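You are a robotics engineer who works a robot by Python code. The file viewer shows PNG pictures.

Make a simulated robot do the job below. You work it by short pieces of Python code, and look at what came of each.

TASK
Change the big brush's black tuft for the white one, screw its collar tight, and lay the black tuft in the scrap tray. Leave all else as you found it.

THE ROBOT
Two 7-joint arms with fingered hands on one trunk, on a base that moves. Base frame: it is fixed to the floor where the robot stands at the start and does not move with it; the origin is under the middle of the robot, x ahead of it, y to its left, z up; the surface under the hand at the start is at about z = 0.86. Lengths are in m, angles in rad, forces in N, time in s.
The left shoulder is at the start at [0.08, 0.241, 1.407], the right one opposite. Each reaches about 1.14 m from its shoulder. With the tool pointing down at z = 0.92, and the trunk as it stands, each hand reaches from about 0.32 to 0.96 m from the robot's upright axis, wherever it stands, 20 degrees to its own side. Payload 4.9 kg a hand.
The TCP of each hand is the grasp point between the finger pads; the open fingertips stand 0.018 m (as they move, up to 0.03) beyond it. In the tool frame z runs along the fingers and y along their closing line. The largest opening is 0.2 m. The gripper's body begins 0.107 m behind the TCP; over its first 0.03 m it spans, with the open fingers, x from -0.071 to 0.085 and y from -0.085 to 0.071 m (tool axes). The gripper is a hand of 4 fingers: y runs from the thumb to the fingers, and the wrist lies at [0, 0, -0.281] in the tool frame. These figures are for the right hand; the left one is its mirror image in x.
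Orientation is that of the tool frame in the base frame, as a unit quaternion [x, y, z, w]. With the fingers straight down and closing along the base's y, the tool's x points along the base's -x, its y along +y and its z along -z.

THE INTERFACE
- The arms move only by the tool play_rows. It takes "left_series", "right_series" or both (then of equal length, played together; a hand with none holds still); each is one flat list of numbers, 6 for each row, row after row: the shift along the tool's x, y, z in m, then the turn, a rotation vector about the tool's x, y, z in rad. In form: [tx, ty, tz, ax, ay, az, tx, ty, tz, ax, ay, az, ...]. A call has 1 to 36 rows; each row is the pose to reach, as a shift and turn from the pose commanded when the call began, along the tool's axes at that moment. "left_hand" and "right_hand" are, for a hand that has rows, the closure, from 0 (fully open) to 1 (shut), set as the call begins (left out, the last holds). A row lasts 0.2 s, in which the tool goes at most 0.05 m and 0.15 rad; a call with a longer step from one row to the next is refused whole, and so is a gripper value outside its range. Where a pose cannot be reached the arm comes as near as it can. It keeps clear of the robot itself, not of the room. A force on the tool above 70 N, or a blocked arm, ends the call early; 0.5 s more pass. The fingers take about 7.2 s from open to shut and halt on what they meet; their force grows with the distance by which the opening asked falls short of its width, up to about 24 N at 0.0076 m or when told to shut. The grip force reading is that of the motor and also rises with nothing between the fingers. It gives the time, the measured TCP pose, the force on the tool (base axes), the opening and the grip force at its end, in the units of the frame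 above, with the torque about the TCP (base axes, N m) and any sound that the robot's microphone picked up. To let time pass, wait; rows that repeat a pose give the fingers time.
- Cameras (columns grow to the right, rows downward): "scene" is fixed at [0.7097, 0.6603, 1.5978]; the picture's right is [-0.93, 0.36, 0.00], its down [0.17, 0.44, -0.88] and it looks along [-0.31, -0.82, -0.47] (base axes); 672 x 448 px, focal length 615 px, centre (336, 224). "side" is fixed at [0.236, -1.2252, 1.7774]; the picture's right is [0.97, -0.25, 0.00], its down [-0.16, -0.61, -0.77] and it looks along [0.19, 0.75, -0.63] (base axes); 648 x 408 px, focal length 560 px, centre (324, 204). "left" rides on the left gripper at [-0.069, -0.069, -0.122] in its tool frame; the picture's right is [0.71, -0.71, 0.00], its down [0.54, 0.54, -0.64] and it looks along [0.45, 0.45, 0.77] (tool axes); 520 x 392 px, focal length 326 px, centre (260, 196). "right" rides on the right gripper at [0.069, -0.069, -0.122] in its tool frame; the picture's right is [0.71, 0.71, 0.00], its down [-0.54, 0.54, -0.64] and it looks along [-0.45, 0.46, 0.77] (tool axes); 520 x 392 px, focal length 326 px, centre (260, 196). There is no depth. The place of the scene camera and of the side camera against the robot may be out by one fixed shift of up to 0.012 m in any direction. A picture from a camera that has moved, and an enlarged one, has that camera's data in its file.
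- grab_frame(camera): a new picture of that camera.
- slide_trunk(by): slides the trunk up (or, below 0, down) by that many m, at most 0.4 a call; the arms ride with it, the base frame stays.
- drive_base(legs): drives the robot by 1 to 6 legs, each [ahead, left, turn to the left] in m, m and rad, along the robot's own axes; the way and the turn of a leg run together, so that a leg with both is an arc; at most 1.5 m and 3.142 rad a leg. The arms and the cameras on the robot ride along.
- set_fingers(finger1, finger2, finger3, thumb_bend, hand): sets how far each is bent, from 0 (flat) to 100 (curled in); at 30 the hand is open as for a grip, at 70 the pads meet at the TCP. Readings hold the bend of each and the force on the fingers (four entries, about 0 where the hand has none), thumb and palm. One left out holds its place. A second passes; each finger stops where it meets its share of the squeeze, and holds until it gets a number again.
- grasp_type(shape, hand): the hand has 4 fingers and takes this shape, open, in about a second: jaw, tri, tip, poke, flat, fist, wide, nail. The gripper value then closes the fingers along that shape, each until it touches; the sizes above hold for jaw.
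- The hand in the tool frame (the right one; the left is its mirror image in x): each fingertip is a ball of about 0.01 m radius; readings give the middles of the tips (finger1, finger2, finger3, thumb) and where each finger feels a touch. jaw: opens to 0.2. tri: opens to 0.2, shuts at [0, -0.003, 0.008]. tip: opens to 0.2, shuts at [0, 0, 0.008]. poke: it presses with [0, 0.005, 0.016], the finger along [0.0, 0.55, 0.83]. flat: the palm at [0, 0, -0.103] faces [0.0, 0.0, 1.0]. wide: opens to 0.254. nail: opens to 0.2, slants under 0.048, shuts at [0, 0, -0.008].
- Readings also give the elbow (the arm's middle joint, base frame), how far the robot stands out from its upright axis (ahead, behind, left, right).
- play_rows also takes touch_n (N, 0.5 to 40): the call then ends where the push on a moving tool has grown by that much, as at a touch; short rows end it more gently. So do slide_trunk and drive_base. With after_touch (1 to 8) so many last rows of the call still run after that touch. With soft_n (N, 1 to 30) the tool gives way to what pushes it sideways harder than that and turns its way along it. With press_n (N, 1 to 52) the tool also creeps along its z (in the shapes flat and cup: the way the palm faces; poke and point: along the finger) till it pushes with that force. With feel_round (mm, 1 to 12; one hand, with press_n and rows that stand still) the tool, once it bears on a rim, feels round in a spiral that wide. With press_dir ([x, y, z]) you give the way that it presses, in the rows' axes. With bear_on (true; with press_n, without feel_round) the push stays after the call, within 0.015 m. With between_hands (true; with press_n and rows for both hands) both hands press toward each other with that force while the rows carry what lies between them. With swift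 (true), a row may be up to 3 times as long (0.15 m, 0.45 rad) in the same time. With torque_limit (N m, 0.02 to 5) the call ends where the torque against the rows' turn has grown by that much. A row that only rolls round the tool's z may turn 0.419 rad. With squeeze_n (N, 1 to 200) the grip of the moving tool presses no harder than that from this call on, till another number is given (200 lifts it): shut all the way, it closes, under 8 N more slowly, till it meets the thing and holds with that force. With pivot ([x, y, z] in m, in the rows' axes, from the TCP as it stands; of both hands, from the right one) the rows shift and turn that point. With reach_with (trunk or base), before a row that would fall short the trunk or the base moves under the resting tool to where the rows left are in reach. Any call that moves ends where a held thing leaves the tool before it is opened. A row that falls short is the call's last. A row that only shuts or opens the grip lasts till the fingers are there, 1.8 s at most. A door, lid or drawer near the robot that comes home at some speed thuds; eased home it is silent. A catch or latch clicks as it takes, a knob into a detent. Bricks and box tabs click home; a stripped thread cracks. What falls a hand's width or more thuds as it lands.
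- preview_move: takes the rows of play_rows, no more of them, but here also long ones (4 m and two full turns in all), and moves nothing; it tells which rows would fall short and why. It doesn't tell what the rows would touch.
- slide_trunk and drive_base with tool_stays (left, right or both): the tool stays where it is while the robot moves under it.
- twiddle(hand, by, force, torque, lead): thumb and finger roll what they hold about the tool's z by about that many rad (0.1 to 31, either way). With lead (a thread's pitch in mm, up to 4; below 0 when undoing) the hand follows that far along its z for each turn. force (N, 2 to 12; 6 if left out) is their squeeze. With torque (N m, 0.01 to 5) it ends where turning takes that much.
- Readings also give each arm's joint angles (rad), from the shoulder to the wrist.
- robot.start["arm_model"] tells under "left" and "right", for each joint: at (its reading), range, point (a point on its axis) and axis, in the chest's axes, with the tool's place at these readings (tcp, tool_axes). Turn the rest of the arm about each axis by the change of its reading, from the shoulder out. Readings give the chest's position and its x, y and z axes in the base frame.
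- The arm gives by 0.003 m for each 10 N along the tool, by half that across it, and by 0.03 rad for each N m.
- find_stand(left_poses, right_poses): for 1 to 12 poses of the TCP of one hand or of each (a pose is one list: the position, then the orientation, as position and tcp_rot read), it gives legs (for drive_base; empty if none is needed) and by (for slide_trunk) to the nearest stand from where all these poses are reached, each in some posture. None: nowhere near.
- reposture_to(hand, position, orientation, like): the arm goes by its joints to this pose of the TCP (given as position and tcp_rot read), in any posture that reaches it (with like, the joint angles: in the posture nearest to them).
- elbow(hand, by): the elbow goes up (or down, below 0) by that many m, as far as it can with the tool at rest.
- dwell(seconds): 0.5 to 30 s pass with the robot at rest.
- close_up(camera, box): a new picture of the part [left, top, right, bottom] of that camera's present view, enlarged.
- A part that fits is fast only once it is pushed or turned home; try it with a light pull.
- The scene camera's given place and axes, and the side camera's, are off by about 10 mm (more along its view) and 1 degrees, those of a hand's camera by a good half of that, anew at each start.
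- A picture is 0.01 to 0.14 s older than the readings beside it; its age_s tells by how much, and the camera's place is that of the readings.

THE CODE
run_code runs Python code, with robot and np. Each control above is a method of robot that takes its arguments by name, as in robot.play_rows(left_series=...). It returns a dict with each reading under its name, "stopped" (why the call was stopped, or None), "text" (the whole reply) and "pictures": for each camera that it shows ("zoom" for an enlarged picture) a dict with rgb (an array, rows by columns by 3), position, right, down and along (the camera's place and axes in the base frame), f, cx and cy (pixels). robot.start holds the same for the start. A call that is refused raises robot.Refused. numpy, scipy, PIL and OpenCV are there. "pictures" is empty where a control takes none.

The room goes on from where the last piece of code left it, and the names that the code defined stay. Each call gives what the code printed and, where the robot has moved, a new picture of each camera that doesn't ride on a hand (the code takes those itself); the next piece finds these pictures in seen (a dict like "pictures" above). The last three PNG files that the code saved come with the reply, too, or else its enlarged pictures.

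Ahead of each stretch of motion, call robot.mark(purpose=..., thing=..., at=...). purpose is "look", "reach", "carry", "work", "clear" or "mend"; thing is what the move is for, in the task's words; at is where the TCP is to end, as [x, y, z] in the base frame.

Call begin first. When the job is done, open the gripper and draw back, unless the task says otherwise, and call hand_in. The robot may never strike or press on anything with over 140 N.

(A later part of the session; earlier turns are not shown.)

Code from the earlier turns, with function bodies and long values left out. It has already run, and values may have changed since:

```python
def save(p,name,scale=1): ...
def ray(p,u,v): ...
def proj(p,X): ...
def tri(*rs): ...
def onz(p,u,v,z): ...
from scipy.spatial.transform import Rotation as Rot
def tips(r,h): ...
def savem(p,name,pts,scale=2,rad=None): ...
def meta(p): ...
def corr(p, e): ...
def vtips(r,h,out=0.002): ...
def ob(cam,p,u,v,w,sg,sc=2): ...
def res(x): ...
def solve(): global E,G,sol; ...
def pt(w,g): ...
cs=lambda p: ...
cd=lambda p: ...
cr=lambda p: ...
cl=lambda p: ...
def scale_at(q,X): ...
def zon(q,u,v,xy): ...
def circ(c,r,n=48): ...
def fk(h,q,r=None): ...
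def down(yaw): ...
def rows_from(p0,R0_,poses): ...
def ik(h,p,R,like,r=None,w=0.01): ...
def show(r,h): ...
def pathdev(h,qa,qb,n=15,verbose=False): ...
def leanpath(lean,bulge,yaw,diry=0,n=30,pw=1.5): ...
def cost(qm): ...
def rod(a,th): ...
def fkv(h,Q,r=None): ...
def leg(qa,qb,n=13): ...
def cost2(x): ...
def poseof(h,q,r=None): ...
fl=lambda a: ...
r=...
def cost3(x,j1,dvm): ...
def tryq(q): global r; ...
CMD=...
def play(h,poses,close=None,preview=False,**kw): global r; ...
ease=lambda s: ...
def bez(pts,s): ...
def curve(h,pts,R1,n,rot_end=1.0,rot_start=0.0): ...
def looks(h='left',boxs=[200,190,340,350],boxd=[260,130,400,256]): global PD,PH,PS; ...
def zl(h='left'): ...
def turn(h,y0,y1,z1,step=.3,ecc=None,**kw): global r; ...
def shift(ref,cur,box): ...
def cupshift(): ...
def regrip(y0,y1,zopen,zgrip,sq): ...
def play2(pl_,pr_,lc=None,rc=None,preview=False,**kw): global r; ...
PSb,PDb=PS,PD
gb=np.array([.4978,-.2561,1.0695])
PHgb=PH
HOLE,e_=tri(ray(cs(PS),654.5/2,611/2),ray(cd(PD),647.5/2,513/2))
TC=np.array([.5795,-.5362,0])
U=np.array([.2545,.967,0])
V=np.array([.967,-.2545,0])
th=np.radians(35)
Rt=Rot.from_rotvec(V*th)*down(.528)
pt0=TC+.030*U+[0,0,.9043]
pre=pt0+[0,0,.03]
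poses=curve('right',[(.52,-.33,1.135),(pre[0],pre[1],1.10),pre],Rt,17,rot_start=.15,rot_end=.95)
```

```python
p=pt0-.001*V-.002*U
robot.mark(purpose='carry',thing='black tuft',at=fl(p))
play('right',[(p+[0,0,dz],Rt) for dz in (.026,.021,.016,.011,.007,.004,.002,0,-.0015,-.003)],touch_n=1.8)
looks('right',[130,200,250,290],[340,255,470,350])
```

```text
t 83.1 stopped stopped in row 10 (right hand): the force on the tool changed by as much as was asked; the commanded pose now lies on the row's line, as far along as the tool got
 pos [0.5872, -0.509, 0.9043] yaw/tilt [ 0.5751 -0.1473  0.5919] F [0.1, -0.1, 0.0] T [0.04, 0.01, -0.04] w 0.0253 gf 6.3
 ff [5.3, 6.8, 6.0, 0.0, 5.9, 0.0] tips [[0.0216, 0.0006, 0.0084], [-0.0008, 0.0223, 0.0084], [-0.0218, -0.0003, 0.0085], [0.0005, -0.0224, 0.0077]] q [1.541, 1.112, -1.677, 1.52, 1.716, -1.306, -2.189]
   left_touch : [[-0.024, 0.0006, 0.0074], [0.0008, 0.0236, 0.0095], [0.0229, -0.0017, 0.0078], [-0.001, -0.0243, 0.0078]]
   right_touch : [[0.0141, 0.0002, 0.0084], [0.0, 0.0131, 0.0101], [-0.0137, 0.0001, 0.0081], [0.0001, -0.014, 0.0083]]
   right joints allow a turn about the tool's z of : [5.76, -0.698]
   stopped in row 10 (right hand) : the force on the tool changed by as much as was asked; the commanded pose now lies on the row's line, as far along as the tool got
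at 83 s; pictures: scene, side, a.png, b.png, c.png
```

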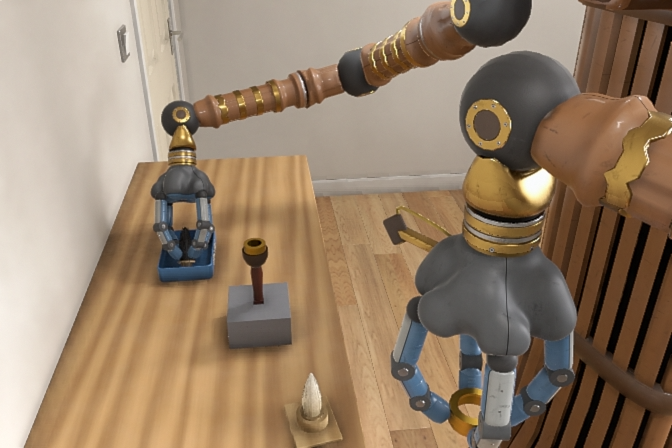

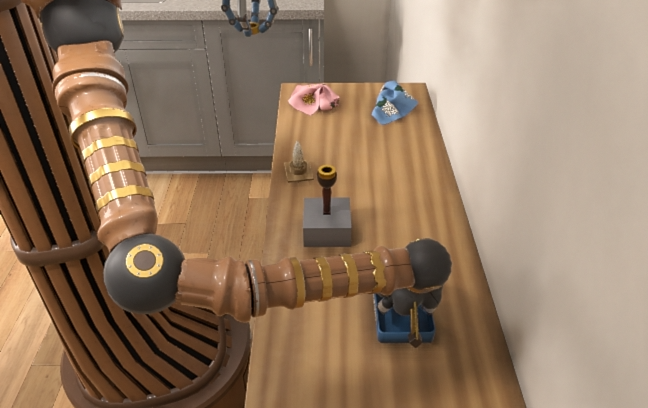

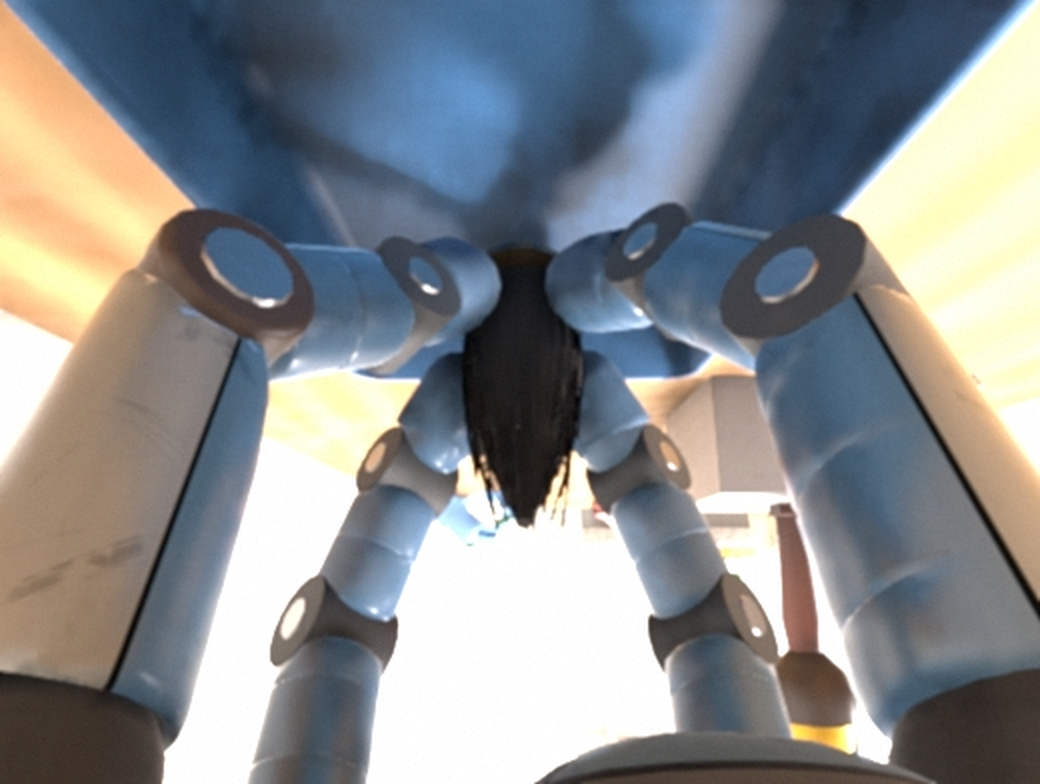

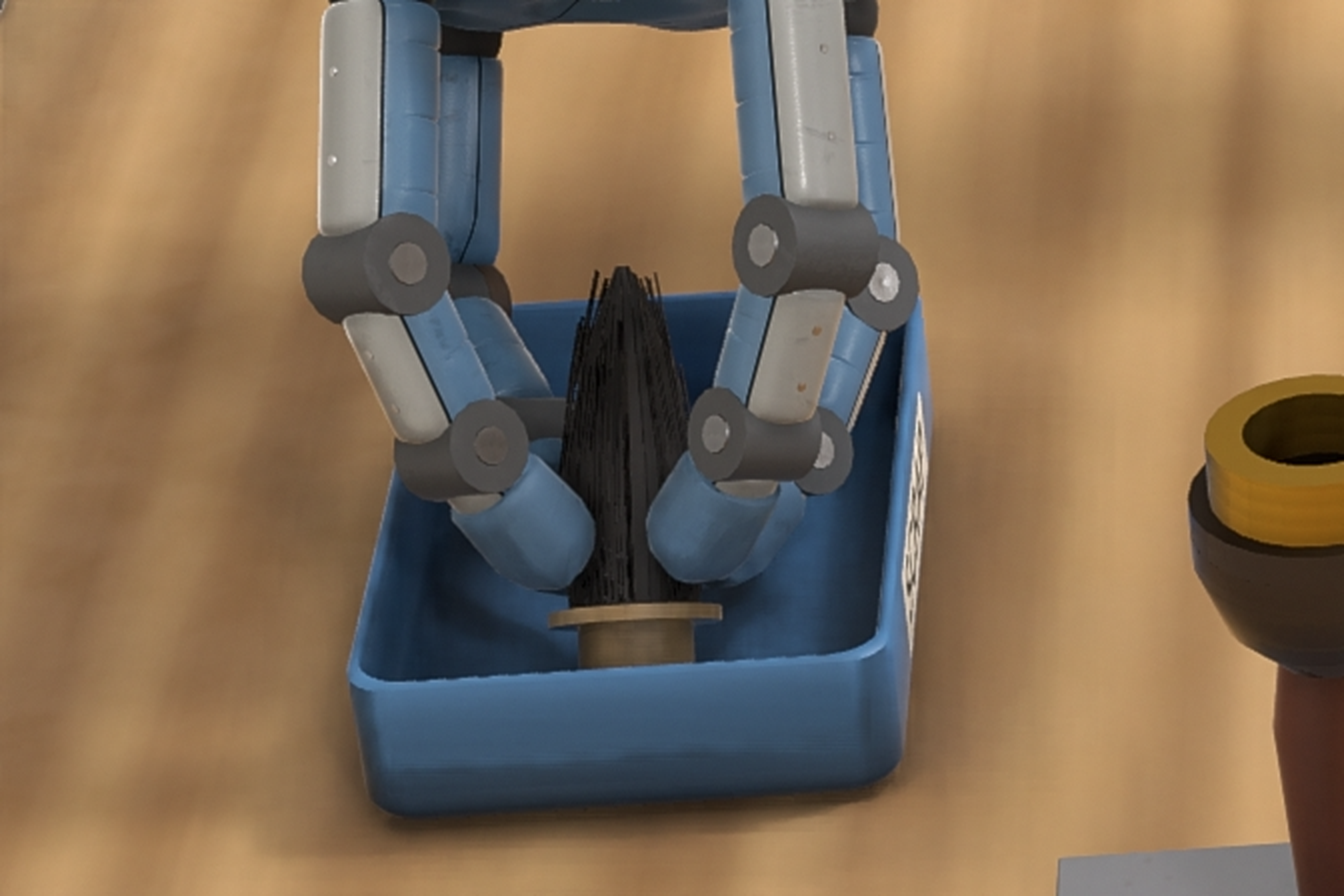

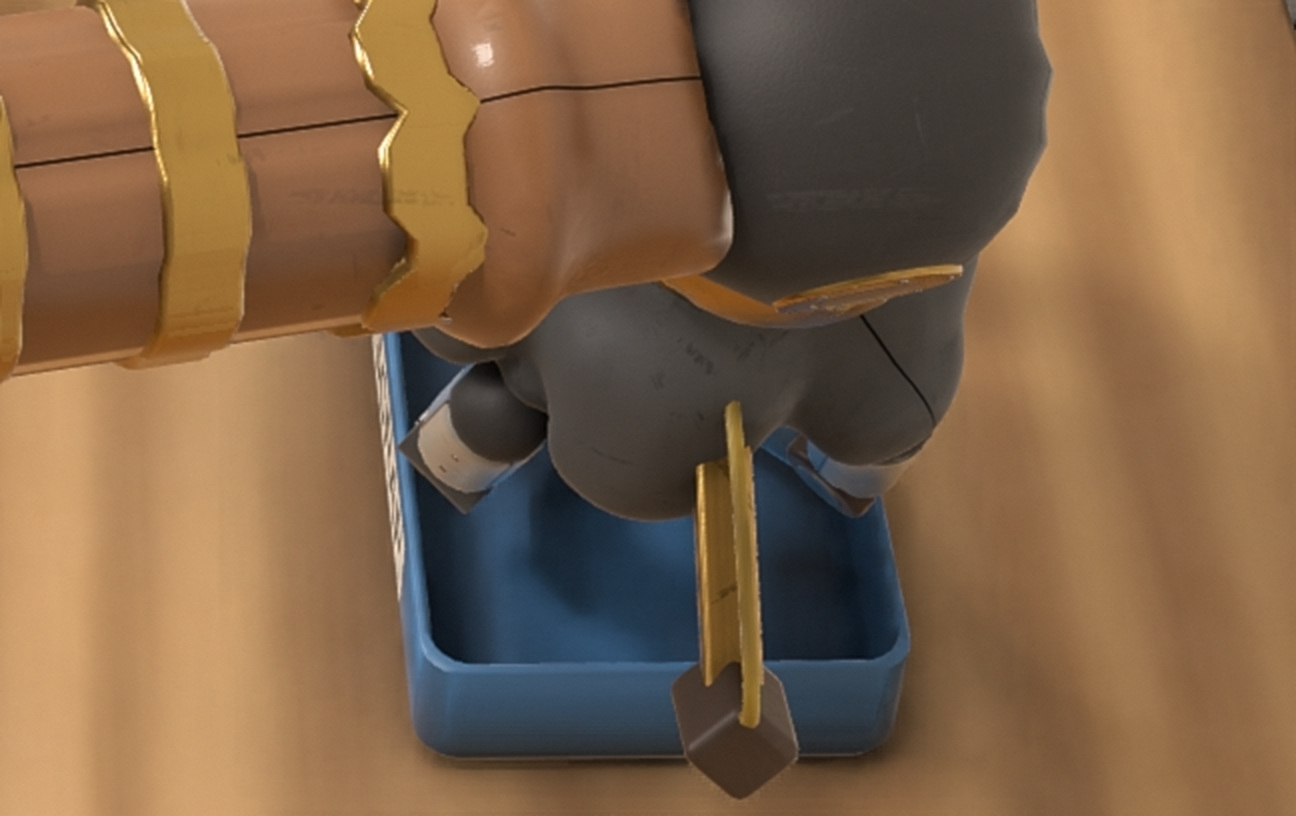

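```python
p=np.array([p[0],p[1],.9040]);CMD['right']=(p,Rt)
pe=p-.03*U+[0,0,.035]
robot.mark(purpose='clear',thing='black tuft',at=fl(pe))
play('right',[(p,Rt)],close=1-.039/.2)
play('right',[(p-a*U+[0,0,b],Rt) for a,b in [(.002,.001),(.006,.004),(.011,.008),(.016,.013),(.021,.017),(.025,.022),(.028,.028),(.03,.035)]],close=1-.056/.2)
looks('right',[130,200,250,290],[340,255,470,350])
```

```text
t 84.3 stopped None
 pos [0.5871, -0.5091, 0.9042] yaw/tilt [ 0.5739 -0.1503  0.5907] F [0.4, -0.4, -0.2] T [0.0, -0.02, 0.02] w 0.0392 gf 0.1
 ff [0.0, 0.0, 0.0, 0.0, 0.1, 0.1] tips [[0.0293, 0.0003, 0.008], [0.0003, 0.0291, 0.0081], [-0.0291, 0.0002, 0.0077], [-0.0004, -0.0291, 0.0083]] q [1.541, 1.112, -1.677, 1.52, 1.716, -1.304, -2.189]
   left_mean force : [0.04, 0.08, -0.94]
   left_touch : [[-0.0244, 0.001, 0.007], [0.0019, 0.0233, 0.0085], [0.0225, -0.0019, 0.0081], [-0.0007, -0.0245, 0.0076]]
   right_mean force : [0.23, -0.18, 0.41]
   right joints allow a turn about the tool's z of : [5.76, -0.698]
t 86.5 stopped None
 pos [0.5778, -0.5385, 0.9404] yaw/tilt [ 0.5745 -0.146   0.5895] F [-0.1, -0.9, 0.2] T [0.04, 0.01, 0.0] w 0.0558 gf 0.1
 ff [0.0, 0.0, 0.0, 0.0, 0.0, 0.1] tips [[0.0383, -0.0001, 0.008], [0.0005, 0.0373, 0.0087], [-0.0379, -0.0001, 0.0088], [0.0001, -0.0367, 0.0081]] q [1.566, 1.147, -1.63, 1.52, 1.749, -1.367, -2.204]
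   left_touch : [[-0.0239, 0.0015, 0.0074], [0.0007, 0.0225, 0.0093], [0.0226, -0.002, 0.0081], [-0.0008, -0.0245, 0.0086]]
   right joints allow a turn about the tool's z of : [5.76, -0.698]
at 87 s; pictures: scene, side, a.png, b.png, c.png
```

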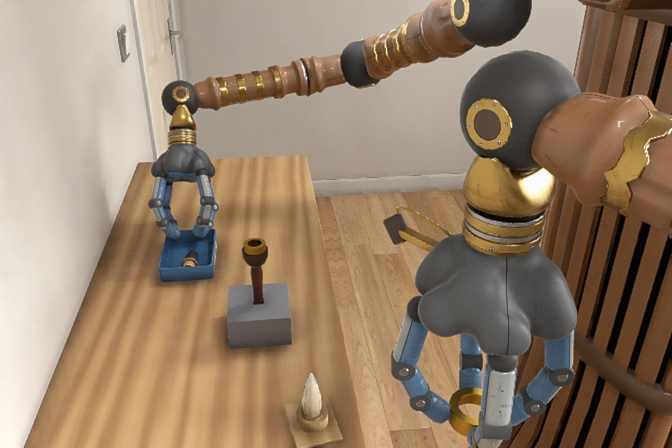

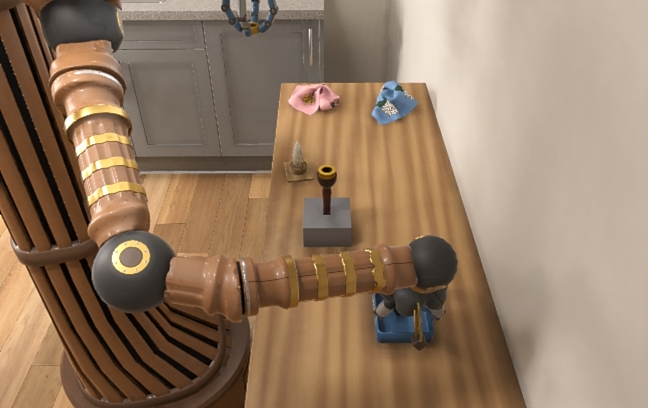

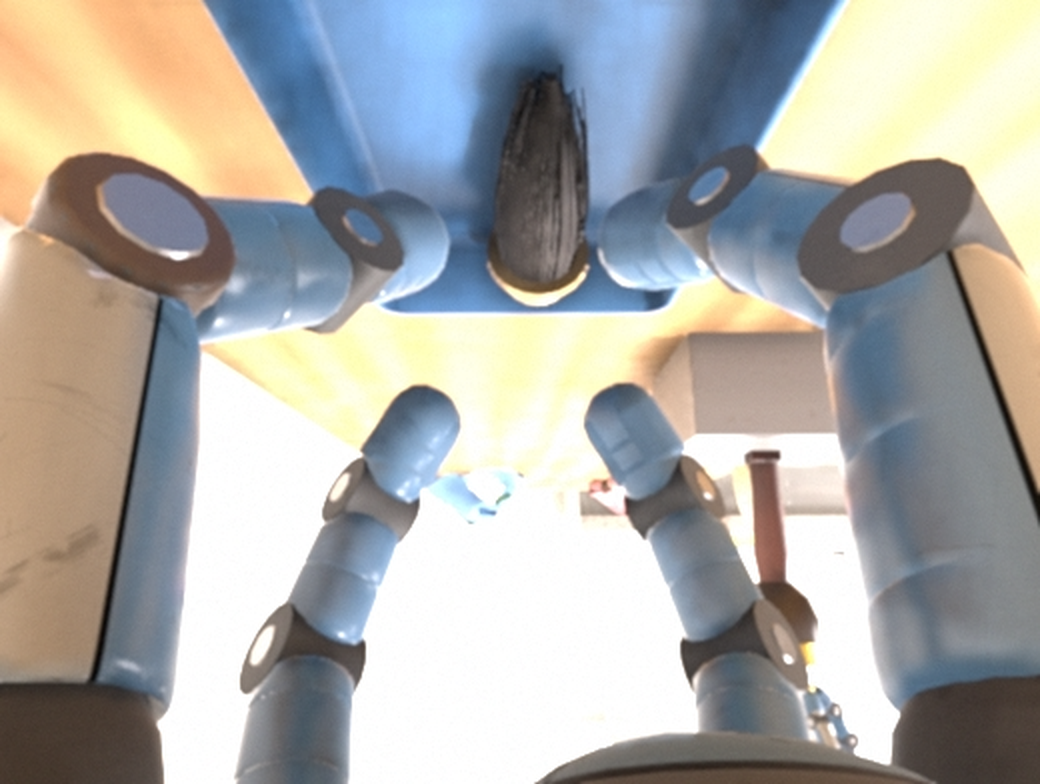

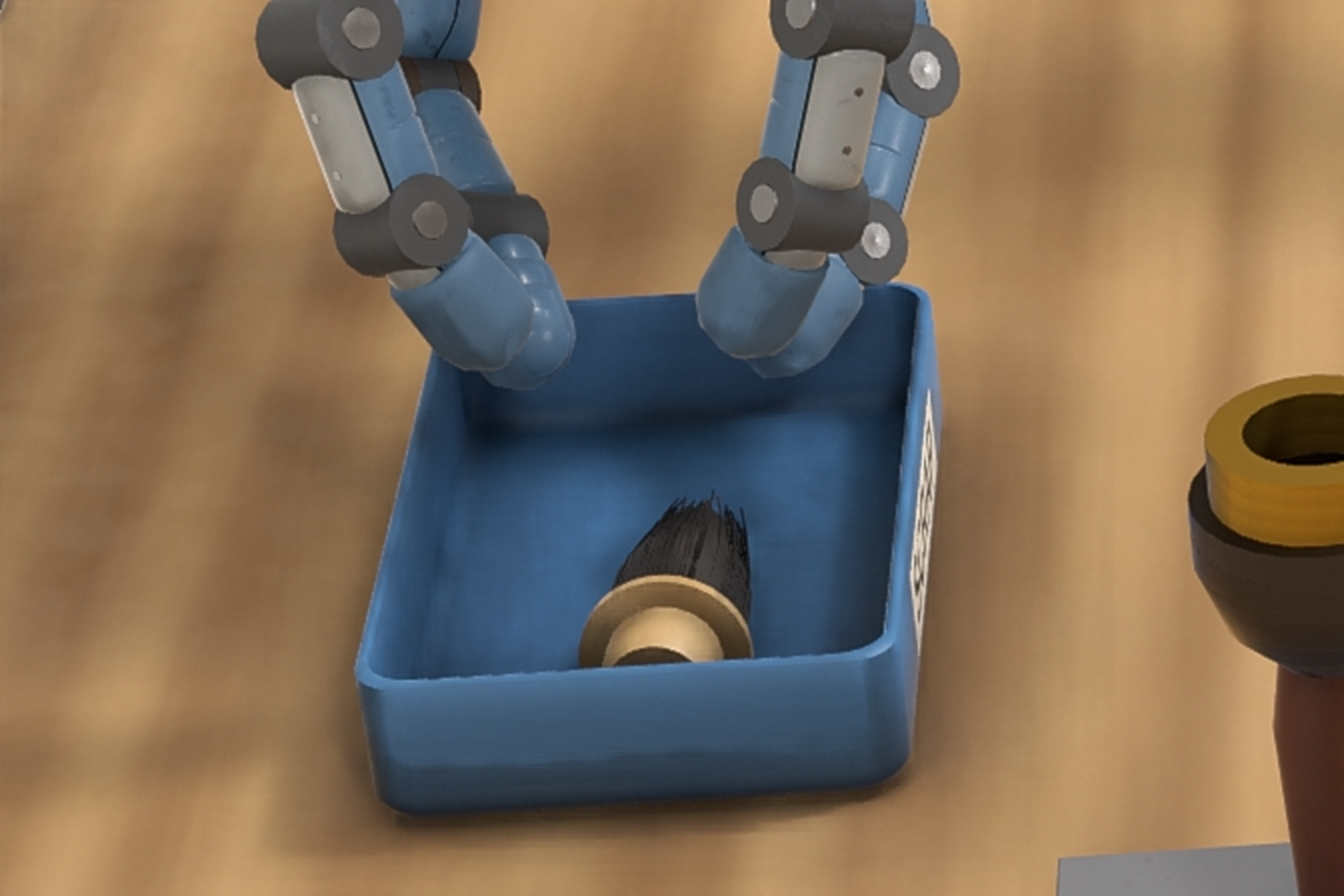

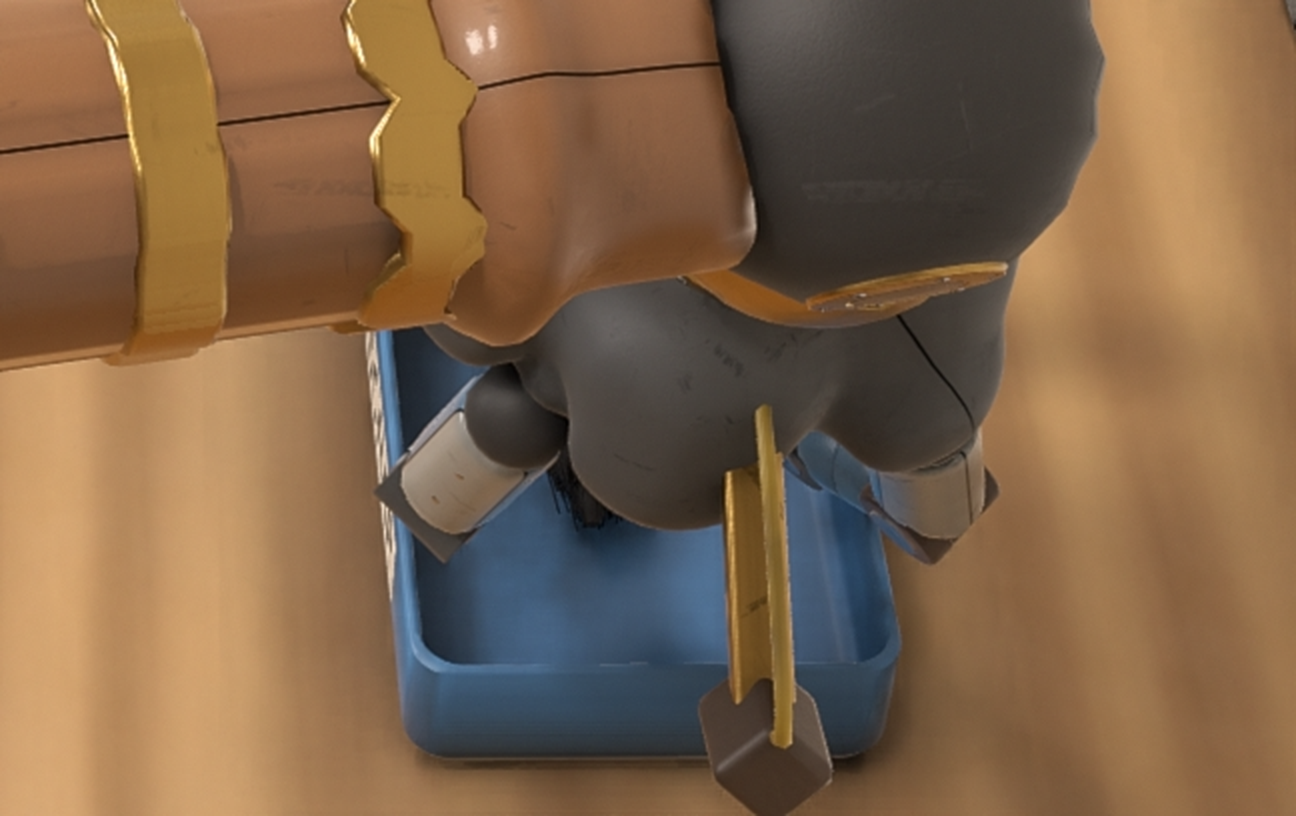

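```python
WX=np.array([.4862,-.0042])
poses=curve('right',[(.575,-.55,1.13),(.53,-.36,1.19),(.49,-.1,1.17),(*WX,1.12),(*WX,1.03),(*WX,.94)],down(.55),26,rot_start=.1,rot_end=.7)
print([np.round(p,3) for p,_ in poses][8:],max(np.linalg.norm(np.diff([p for p,_ in poses],axis=0),axis=1)))
if play('right',poses+[((*WX,.91),down(.55))],preview=True):
    robot.mark(purpose='reach',thing='white tuft',at=[*fl(WX),.91])
    try:
        play('right',poses,close=1-.05/.2)
    except robot.Refused as ex:
        print(ex)
        poses=curve('right',[(.575,-.55,1.13),(.53,-.36,1.19),(.49,-.1,1.17),(*WX,1.12),(*WX,1.03),(*WX,.94)],down(.55),31,rot_start=.1,rot_end=.7)
        play('right',poses,close=1-.05/.2)
    looks('right',[250,355,376,439],[245,125,353,193])
    savem(cs(PS),'b.png',tips(r,'right'),rad=.01);savem(cd(PD),'c.png',tips(r,'right'),rad=.01)
```

```text
[array([ 0.543, -0.387,  1.127]), array([ 0.533, -0.336,  1.139]), array([ 0.524, -0.282,  1.144]), array([ 0.515, -0.228,  1.144]), array([ 0.507, -0.177,  1.139]), array([ 0.501, -0.131,  1.128]), array([ 0.496, -0.093,  1.114]), array([ 0.492, -0.063,  1.096]), array([ 0.489, -0.04 ,  1.076]), array([ 0.488, -0.024,  1.054]), array([ 0.487, -0.014,  1.032]), array([ 0.487, -0.009,  1.011]), array([ 0.486, -0.006,  0.992]), array([ 0.486, -0.005,  0.974]), array([ 0.486, -0.004,  0.96 ]), array([ 0.486, -0.004,  0.949]), array([ 0.486, -0.004,  0.942]), array([ 0.486, -0.004,  0.94 ])] 0.05525398147842554
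every row is in reach
row 10 steps farther than a row can; nothing moved
t 93.9 stopped None
 pos [0.4879, -0.0037, 0.9387] yaw/tilt [ 0.5486 -0.0025 -0.0014] F [0.3, -0.2, 0.5] T [-0.01, 0.01, 0.0] w 0.0489 gf 0.1
 ff [0.0, 0.0, 0.0, 0.0, 0.0, 0.1] tips [[0.0334, 0.0003, 0.0084], [-0.0007, 0.0339, 0.0082], [-0.0341, -0.0003, 0.008], [-0.0006, -0.0348, 0.0083]] q [0.475, 1.421, -1.923, 2.1, 1.25, -1.349, -0.429]
   left_touch : [[-0.0245, 0.0006, 0.0072], [0.0007, 0.0227, 0.0091], [0.0235, -0.002, 0.0081], [-0.0005, -0.0242, 0.0079]]
   right joints allow a turn about the tool's z of : [3.84, -2.618]
b.png 0 794 233 71
b.png 1 835 478 74
b.png 2 481 510 75
b.png 3 448 262 71
c.png 0 531 361 46
c.png 1 537 238 45
c.png 2 751 235 45
c.png 3 755 358 46
at 94 s; pictures: scene, side, a.png, b.png, c.png
```

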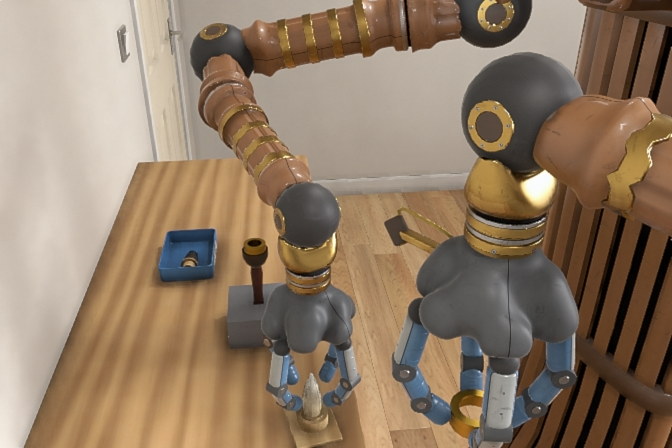

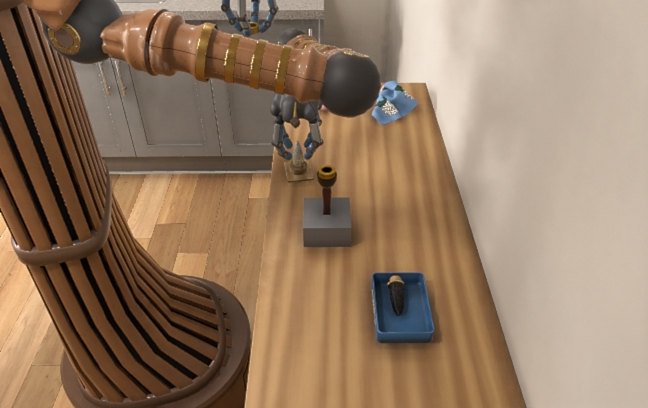

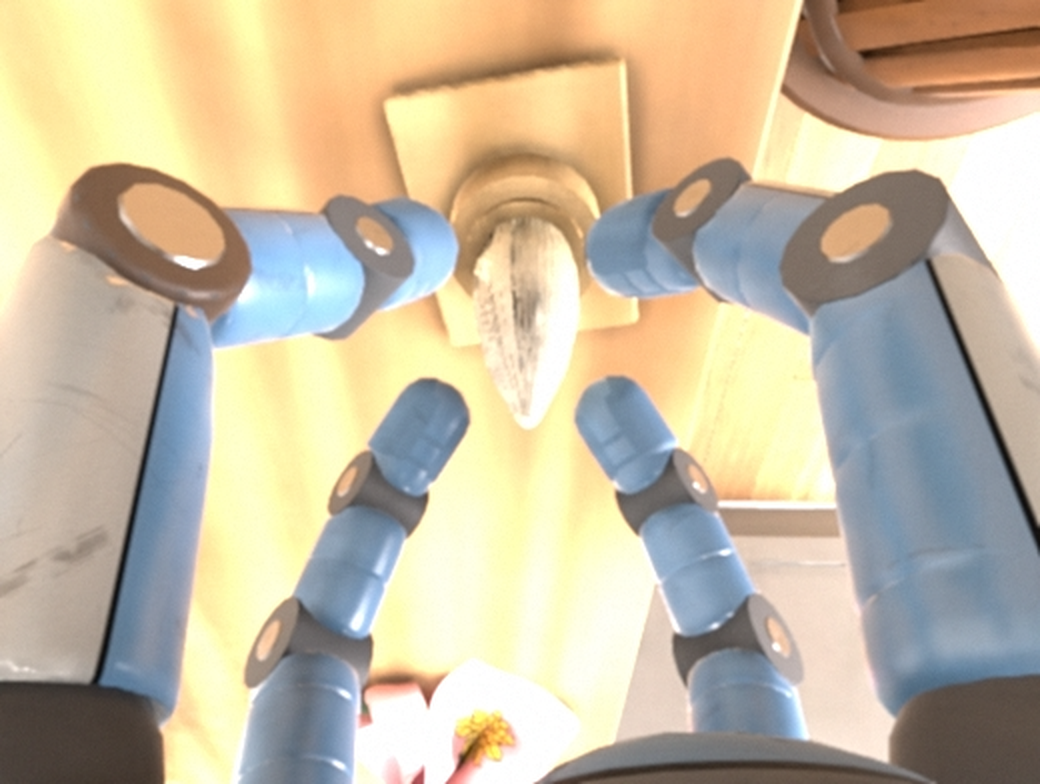

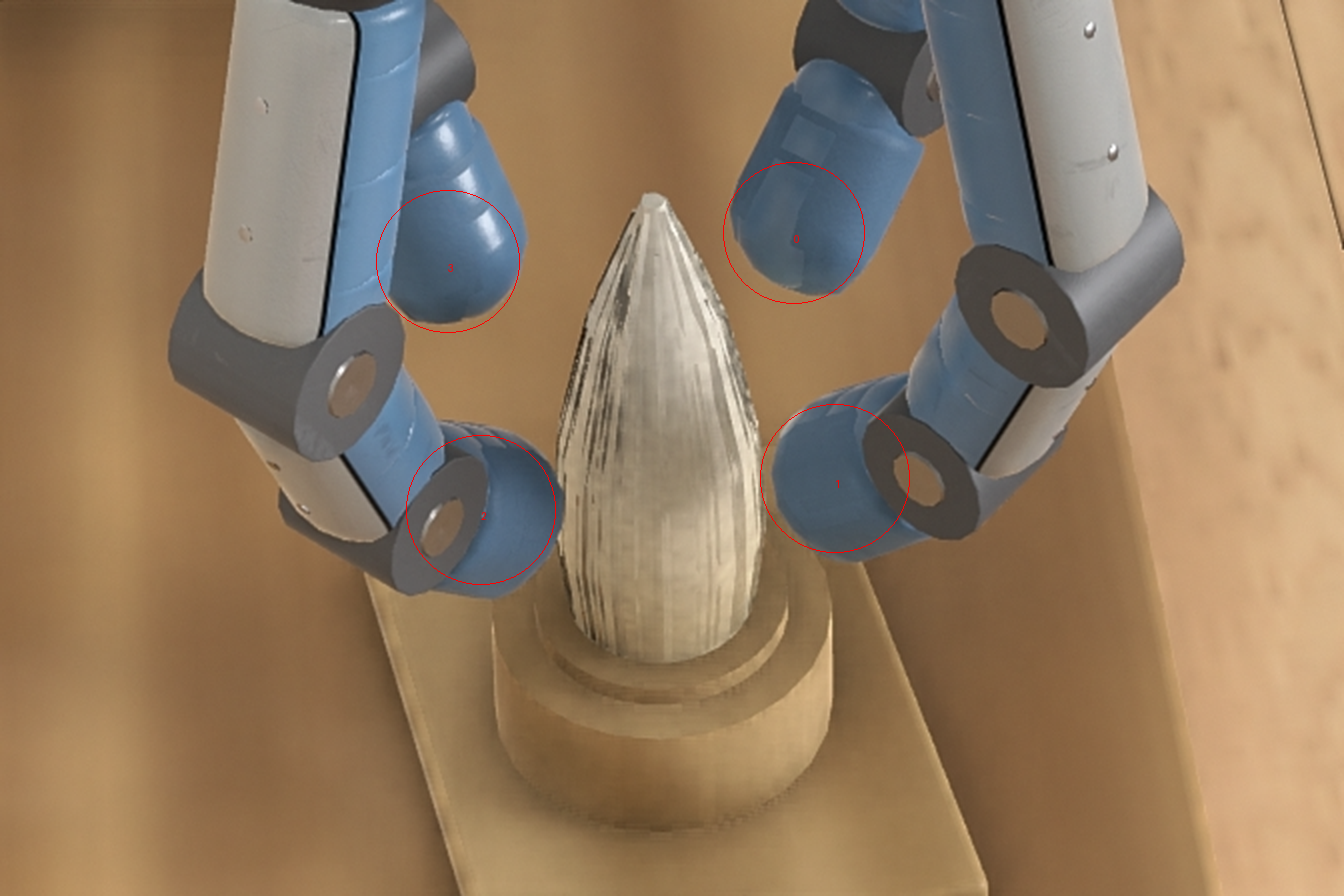

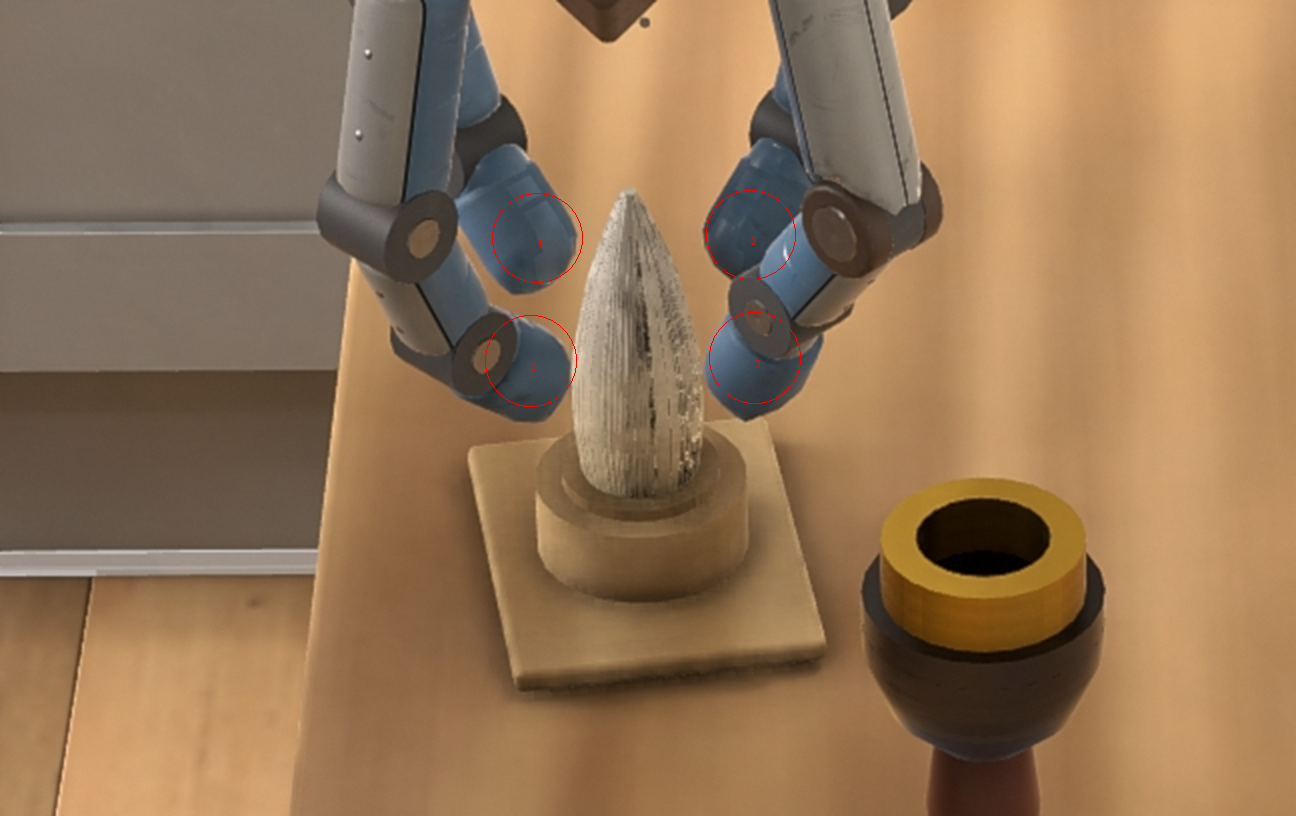

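```python
wt,e_=tri(ray(cs(PS),653/2,200/2),ray(cd(PD),628/2,193/2));print('white tip',wt,e_)
wf,e_=tri(ray(cs(PS),662/2,593/2),ray(cd(PD),640/2,466/2));print('white flange',wf,e_)
bt,e_=tri(ray(cs(PSb),619/2,66/2),ray(cd(PDb),648/2,91/2));print('black tip',bt,e_)
print('hand cam: white',onz(cr(PH),528/2,423/2,wt[2]),' black gripped',onz(cr(PHgb),523/2,522/2,bt[2]+.0007))
gw=np.array([.4860,-.0036,.9102])
robot.mark(purpose='reach',thing='white tuft',at=fl(gw))
play('right',curve('right',[gw],down(.55),4),close=1-.040/.2)
play('right',[(gw,down(.55))]*2,close=1,squeeze_n=7)
looks('right',[250,355,376,439],[245,125,353,193])
```

```text
white tip [ 0.4856 -0.0048  0.959 ] [7.754115895648152e-05, 7.754115895649389e-05]
white flange [ 0.4858 -0.0047  0.8858] [0.0001611549209905888, 0.00016115492099051063]
black tip [ 0.4971 -0.2576  1.1183] [2.7505758977752173e-05, 2.750575897797592e-05]
hand cam: white [ 0.4877 -0.0005  0.959 ]  black gripped [ 0.4995 -0.2555  1.119 ]
t 95.1 stopped None
 pos [0.4865, -0.0041, 0.9084] yaw/tilt [ 0.5486 -0.0025 -0.0014] F [0.5, 0.2, 0.3] T [0.0, -0.01, -0.02] w 0.0409 gf 0.1
 ff [0.0, 0.0, 0.0, 0.0, 0.1, 0.0] tips [[0.0255, 0.0007, 0.0073], [-0.0001, 0.0262, 0.0067], [-0.0282, 0.0002, 0.0055], [0.0, -0.0282, 0.0078]] q [0.464, 1.389, -1.972, 2.065, 1.204, -1.316, -0.433]
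   left_touch : [[-0.0235, 0.0012, 0.0071], [0.0007, 0.0239, 0.0098], [0.023, -0.002, 0.0085], [-0.0015, -0.0248, 0.0082]]
   right joints allow a turn about the tool's z of : [3.84, -2.618]
t 96.5 stopped None
 pos [0.4866, -0.0041, 0.9085] yaw/tilt [ 0.5486 -0.0025 -0.0014] F [0.0, 0.4, 0.2] T [-0.04, -0.03, 0.0] w 0.0247 gf 5.0
 ff [4.4, 5.3, 4.0, 0.0, 5.6, 0.0] tips [[0.0224, 0.0004, 0.0086], [-0.0007, 0.0213, 0.008], [-0.0225, 0.0007, 0.0074], [-0.0003, -0.0217, 0.0076]] q [0.464, 1.389, -1.972, 2.065, 1.204, -1.316, -0.433]
   left_mean force : [0.15, 0.02, -0.8]
   left_touch : [[-0.0239, 0.0007, 0.0069], [0.0007, 0.0232, 0.0086], [0.0226, -0.0019, 0.0083], [-0.0011, -0.024, 0.0079]]
   right_mean force : [0.03, 0.13, 0.26]
   right_touch : [[0.0134, -0.0002, 0.0076], [-0.0003, 0.015, 0.0076], [-0.0146, 0.0006, 0.0061], [0.0, -0.0144, 0.0075]]
   right joints allow a turn about the tool's z of : [3.84, -2.618]
at 97 s; pictures: scene, side, a.png, b.png, c.png
```

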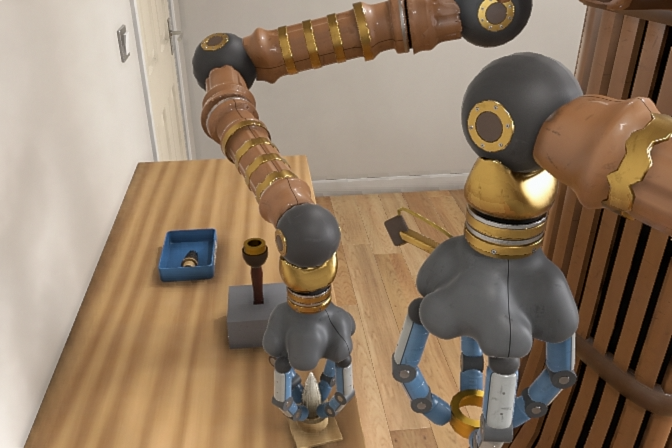

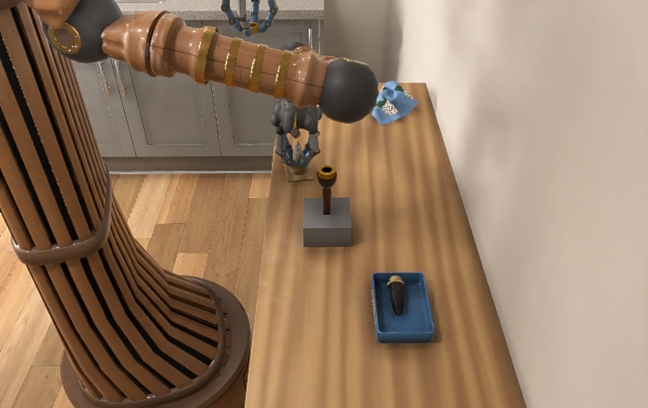

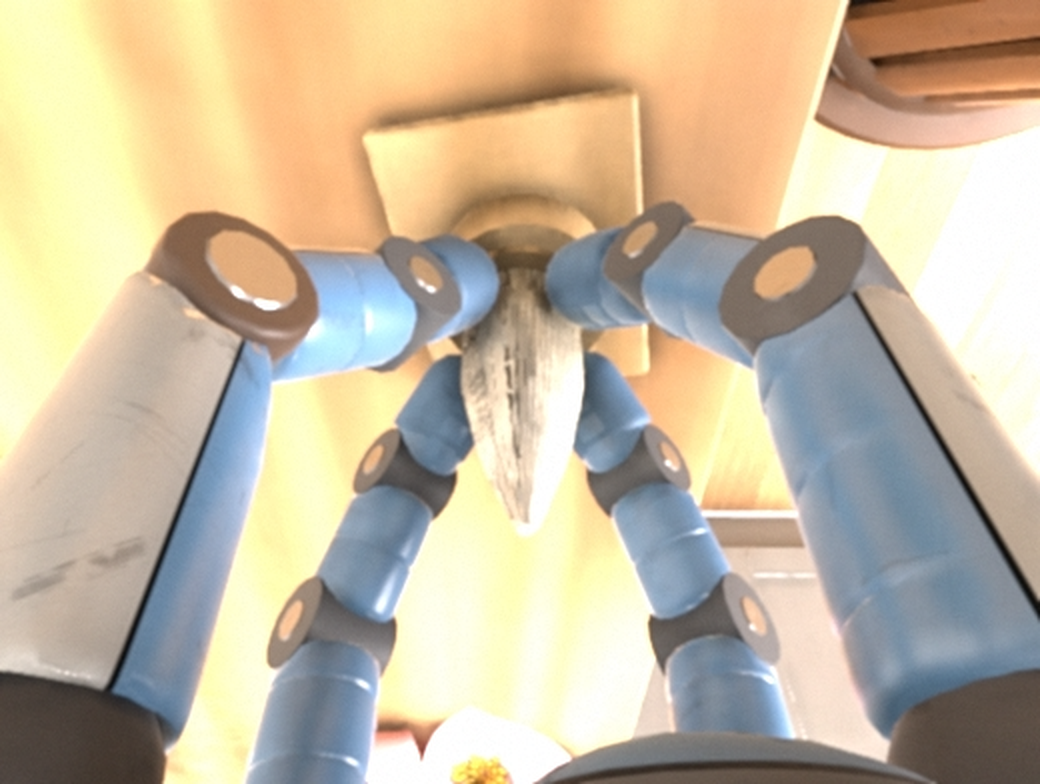

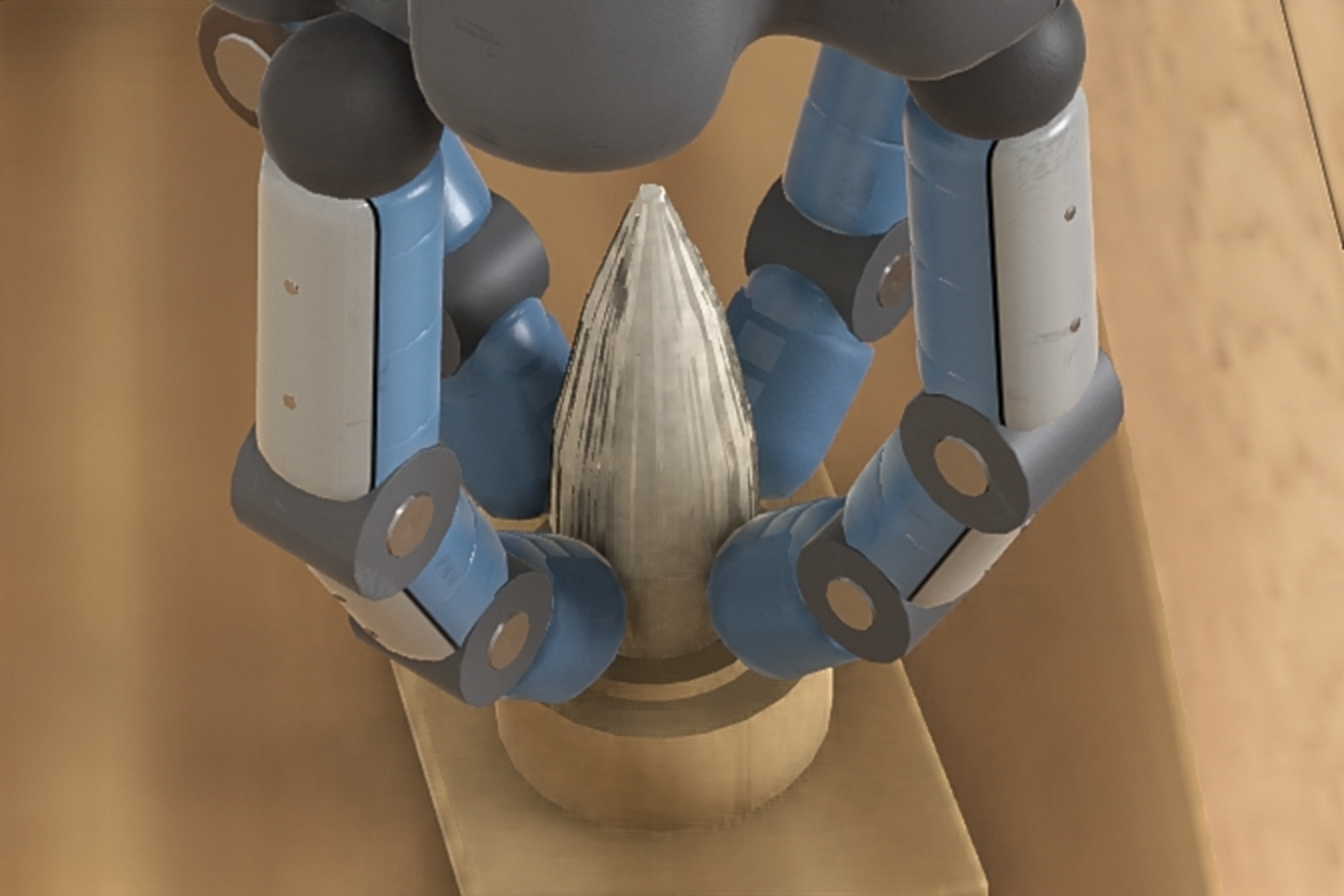

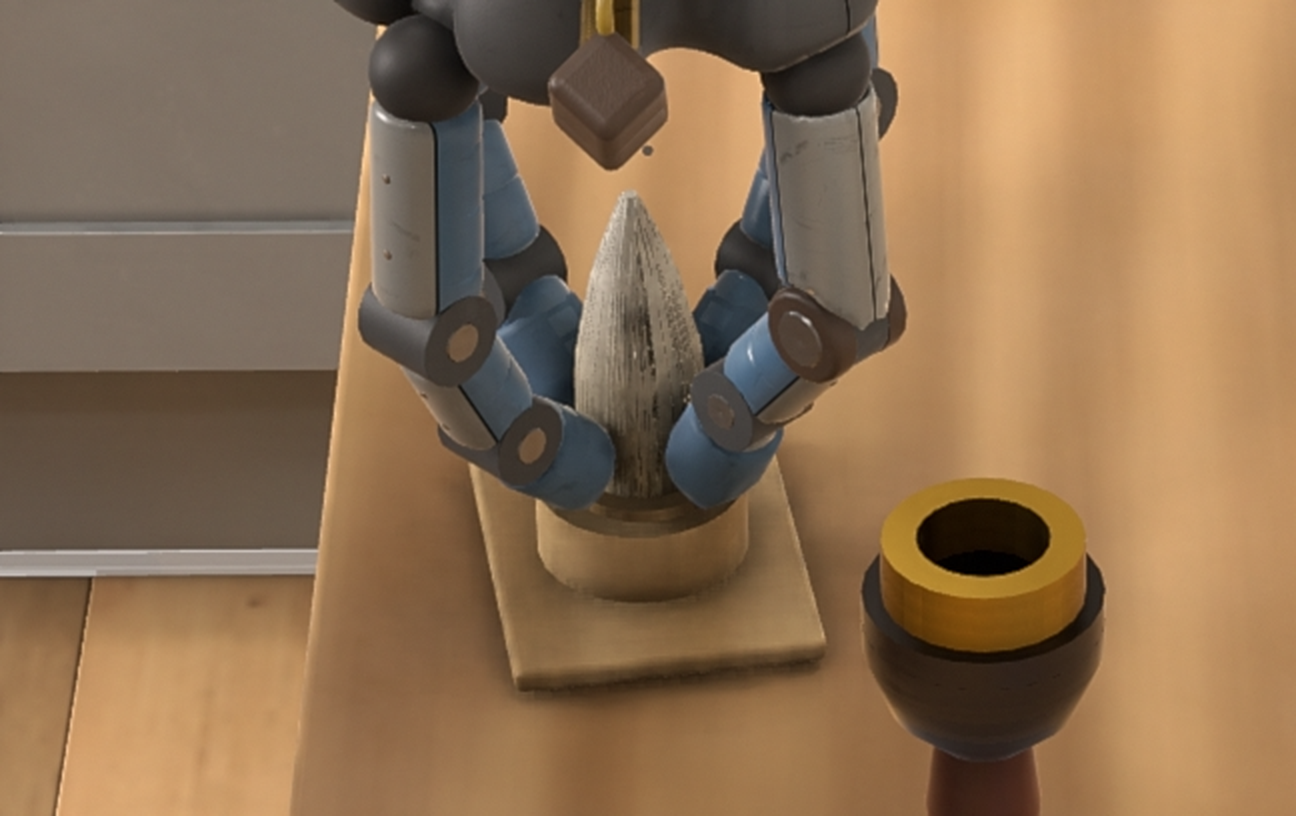

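```python
robot.mark(purpose='carry',thing='white tuft',at=[.4972,-.2568,1.068])
play('right',curve('right',[gw+[0,0,.012],gw+[0,0,.04]],down(.55),7))
looks('right',[250,355,376,439],[245,125,353,193])
```

```text
t 98.4 stopped None
 pos [0.4847, -0.0034, 0.9508] yaw/tilt [ 0.5486 -0.0025 -0.0014] F [-0.8, 1.1, 0.1] T [0.02, 0.03, 0.02] w 0.0247 gf 4.7
 ff [4.4, 5.2, 3.8, 0.0, 5.3, 0.0] tips [[0.0224, 0.0004, 0.0086], [-0.0007, 0.0213, 0.008], [-0.0225, 0.0007, 0.0074], [-0.0003, -0.0217, 0.0076]] q [0.475, 1.429, -1.909, 2.11, 1.264, -1.36, -0.424]
   left_touch : [[-0.0235, 0.0007, 0.0068], [0.0004, 0.0233, 0.0088], [0.0231, -0.0021, 0.0076], [-0.0015, -0.0241, 0.0083]]
   right_touch : [[0.0139, -0.0001, 0.0078], [-0.0001, 0.015, 0.0075], [-0.0147, 0.0005, 0.0066], [0.0001, -0.0158, 0.0084]]
   right joints allow a turn about the tool's z of : [3.665, -2.618]
at 98 s; pictures: scene, side, a.png, b.png, c.png
```

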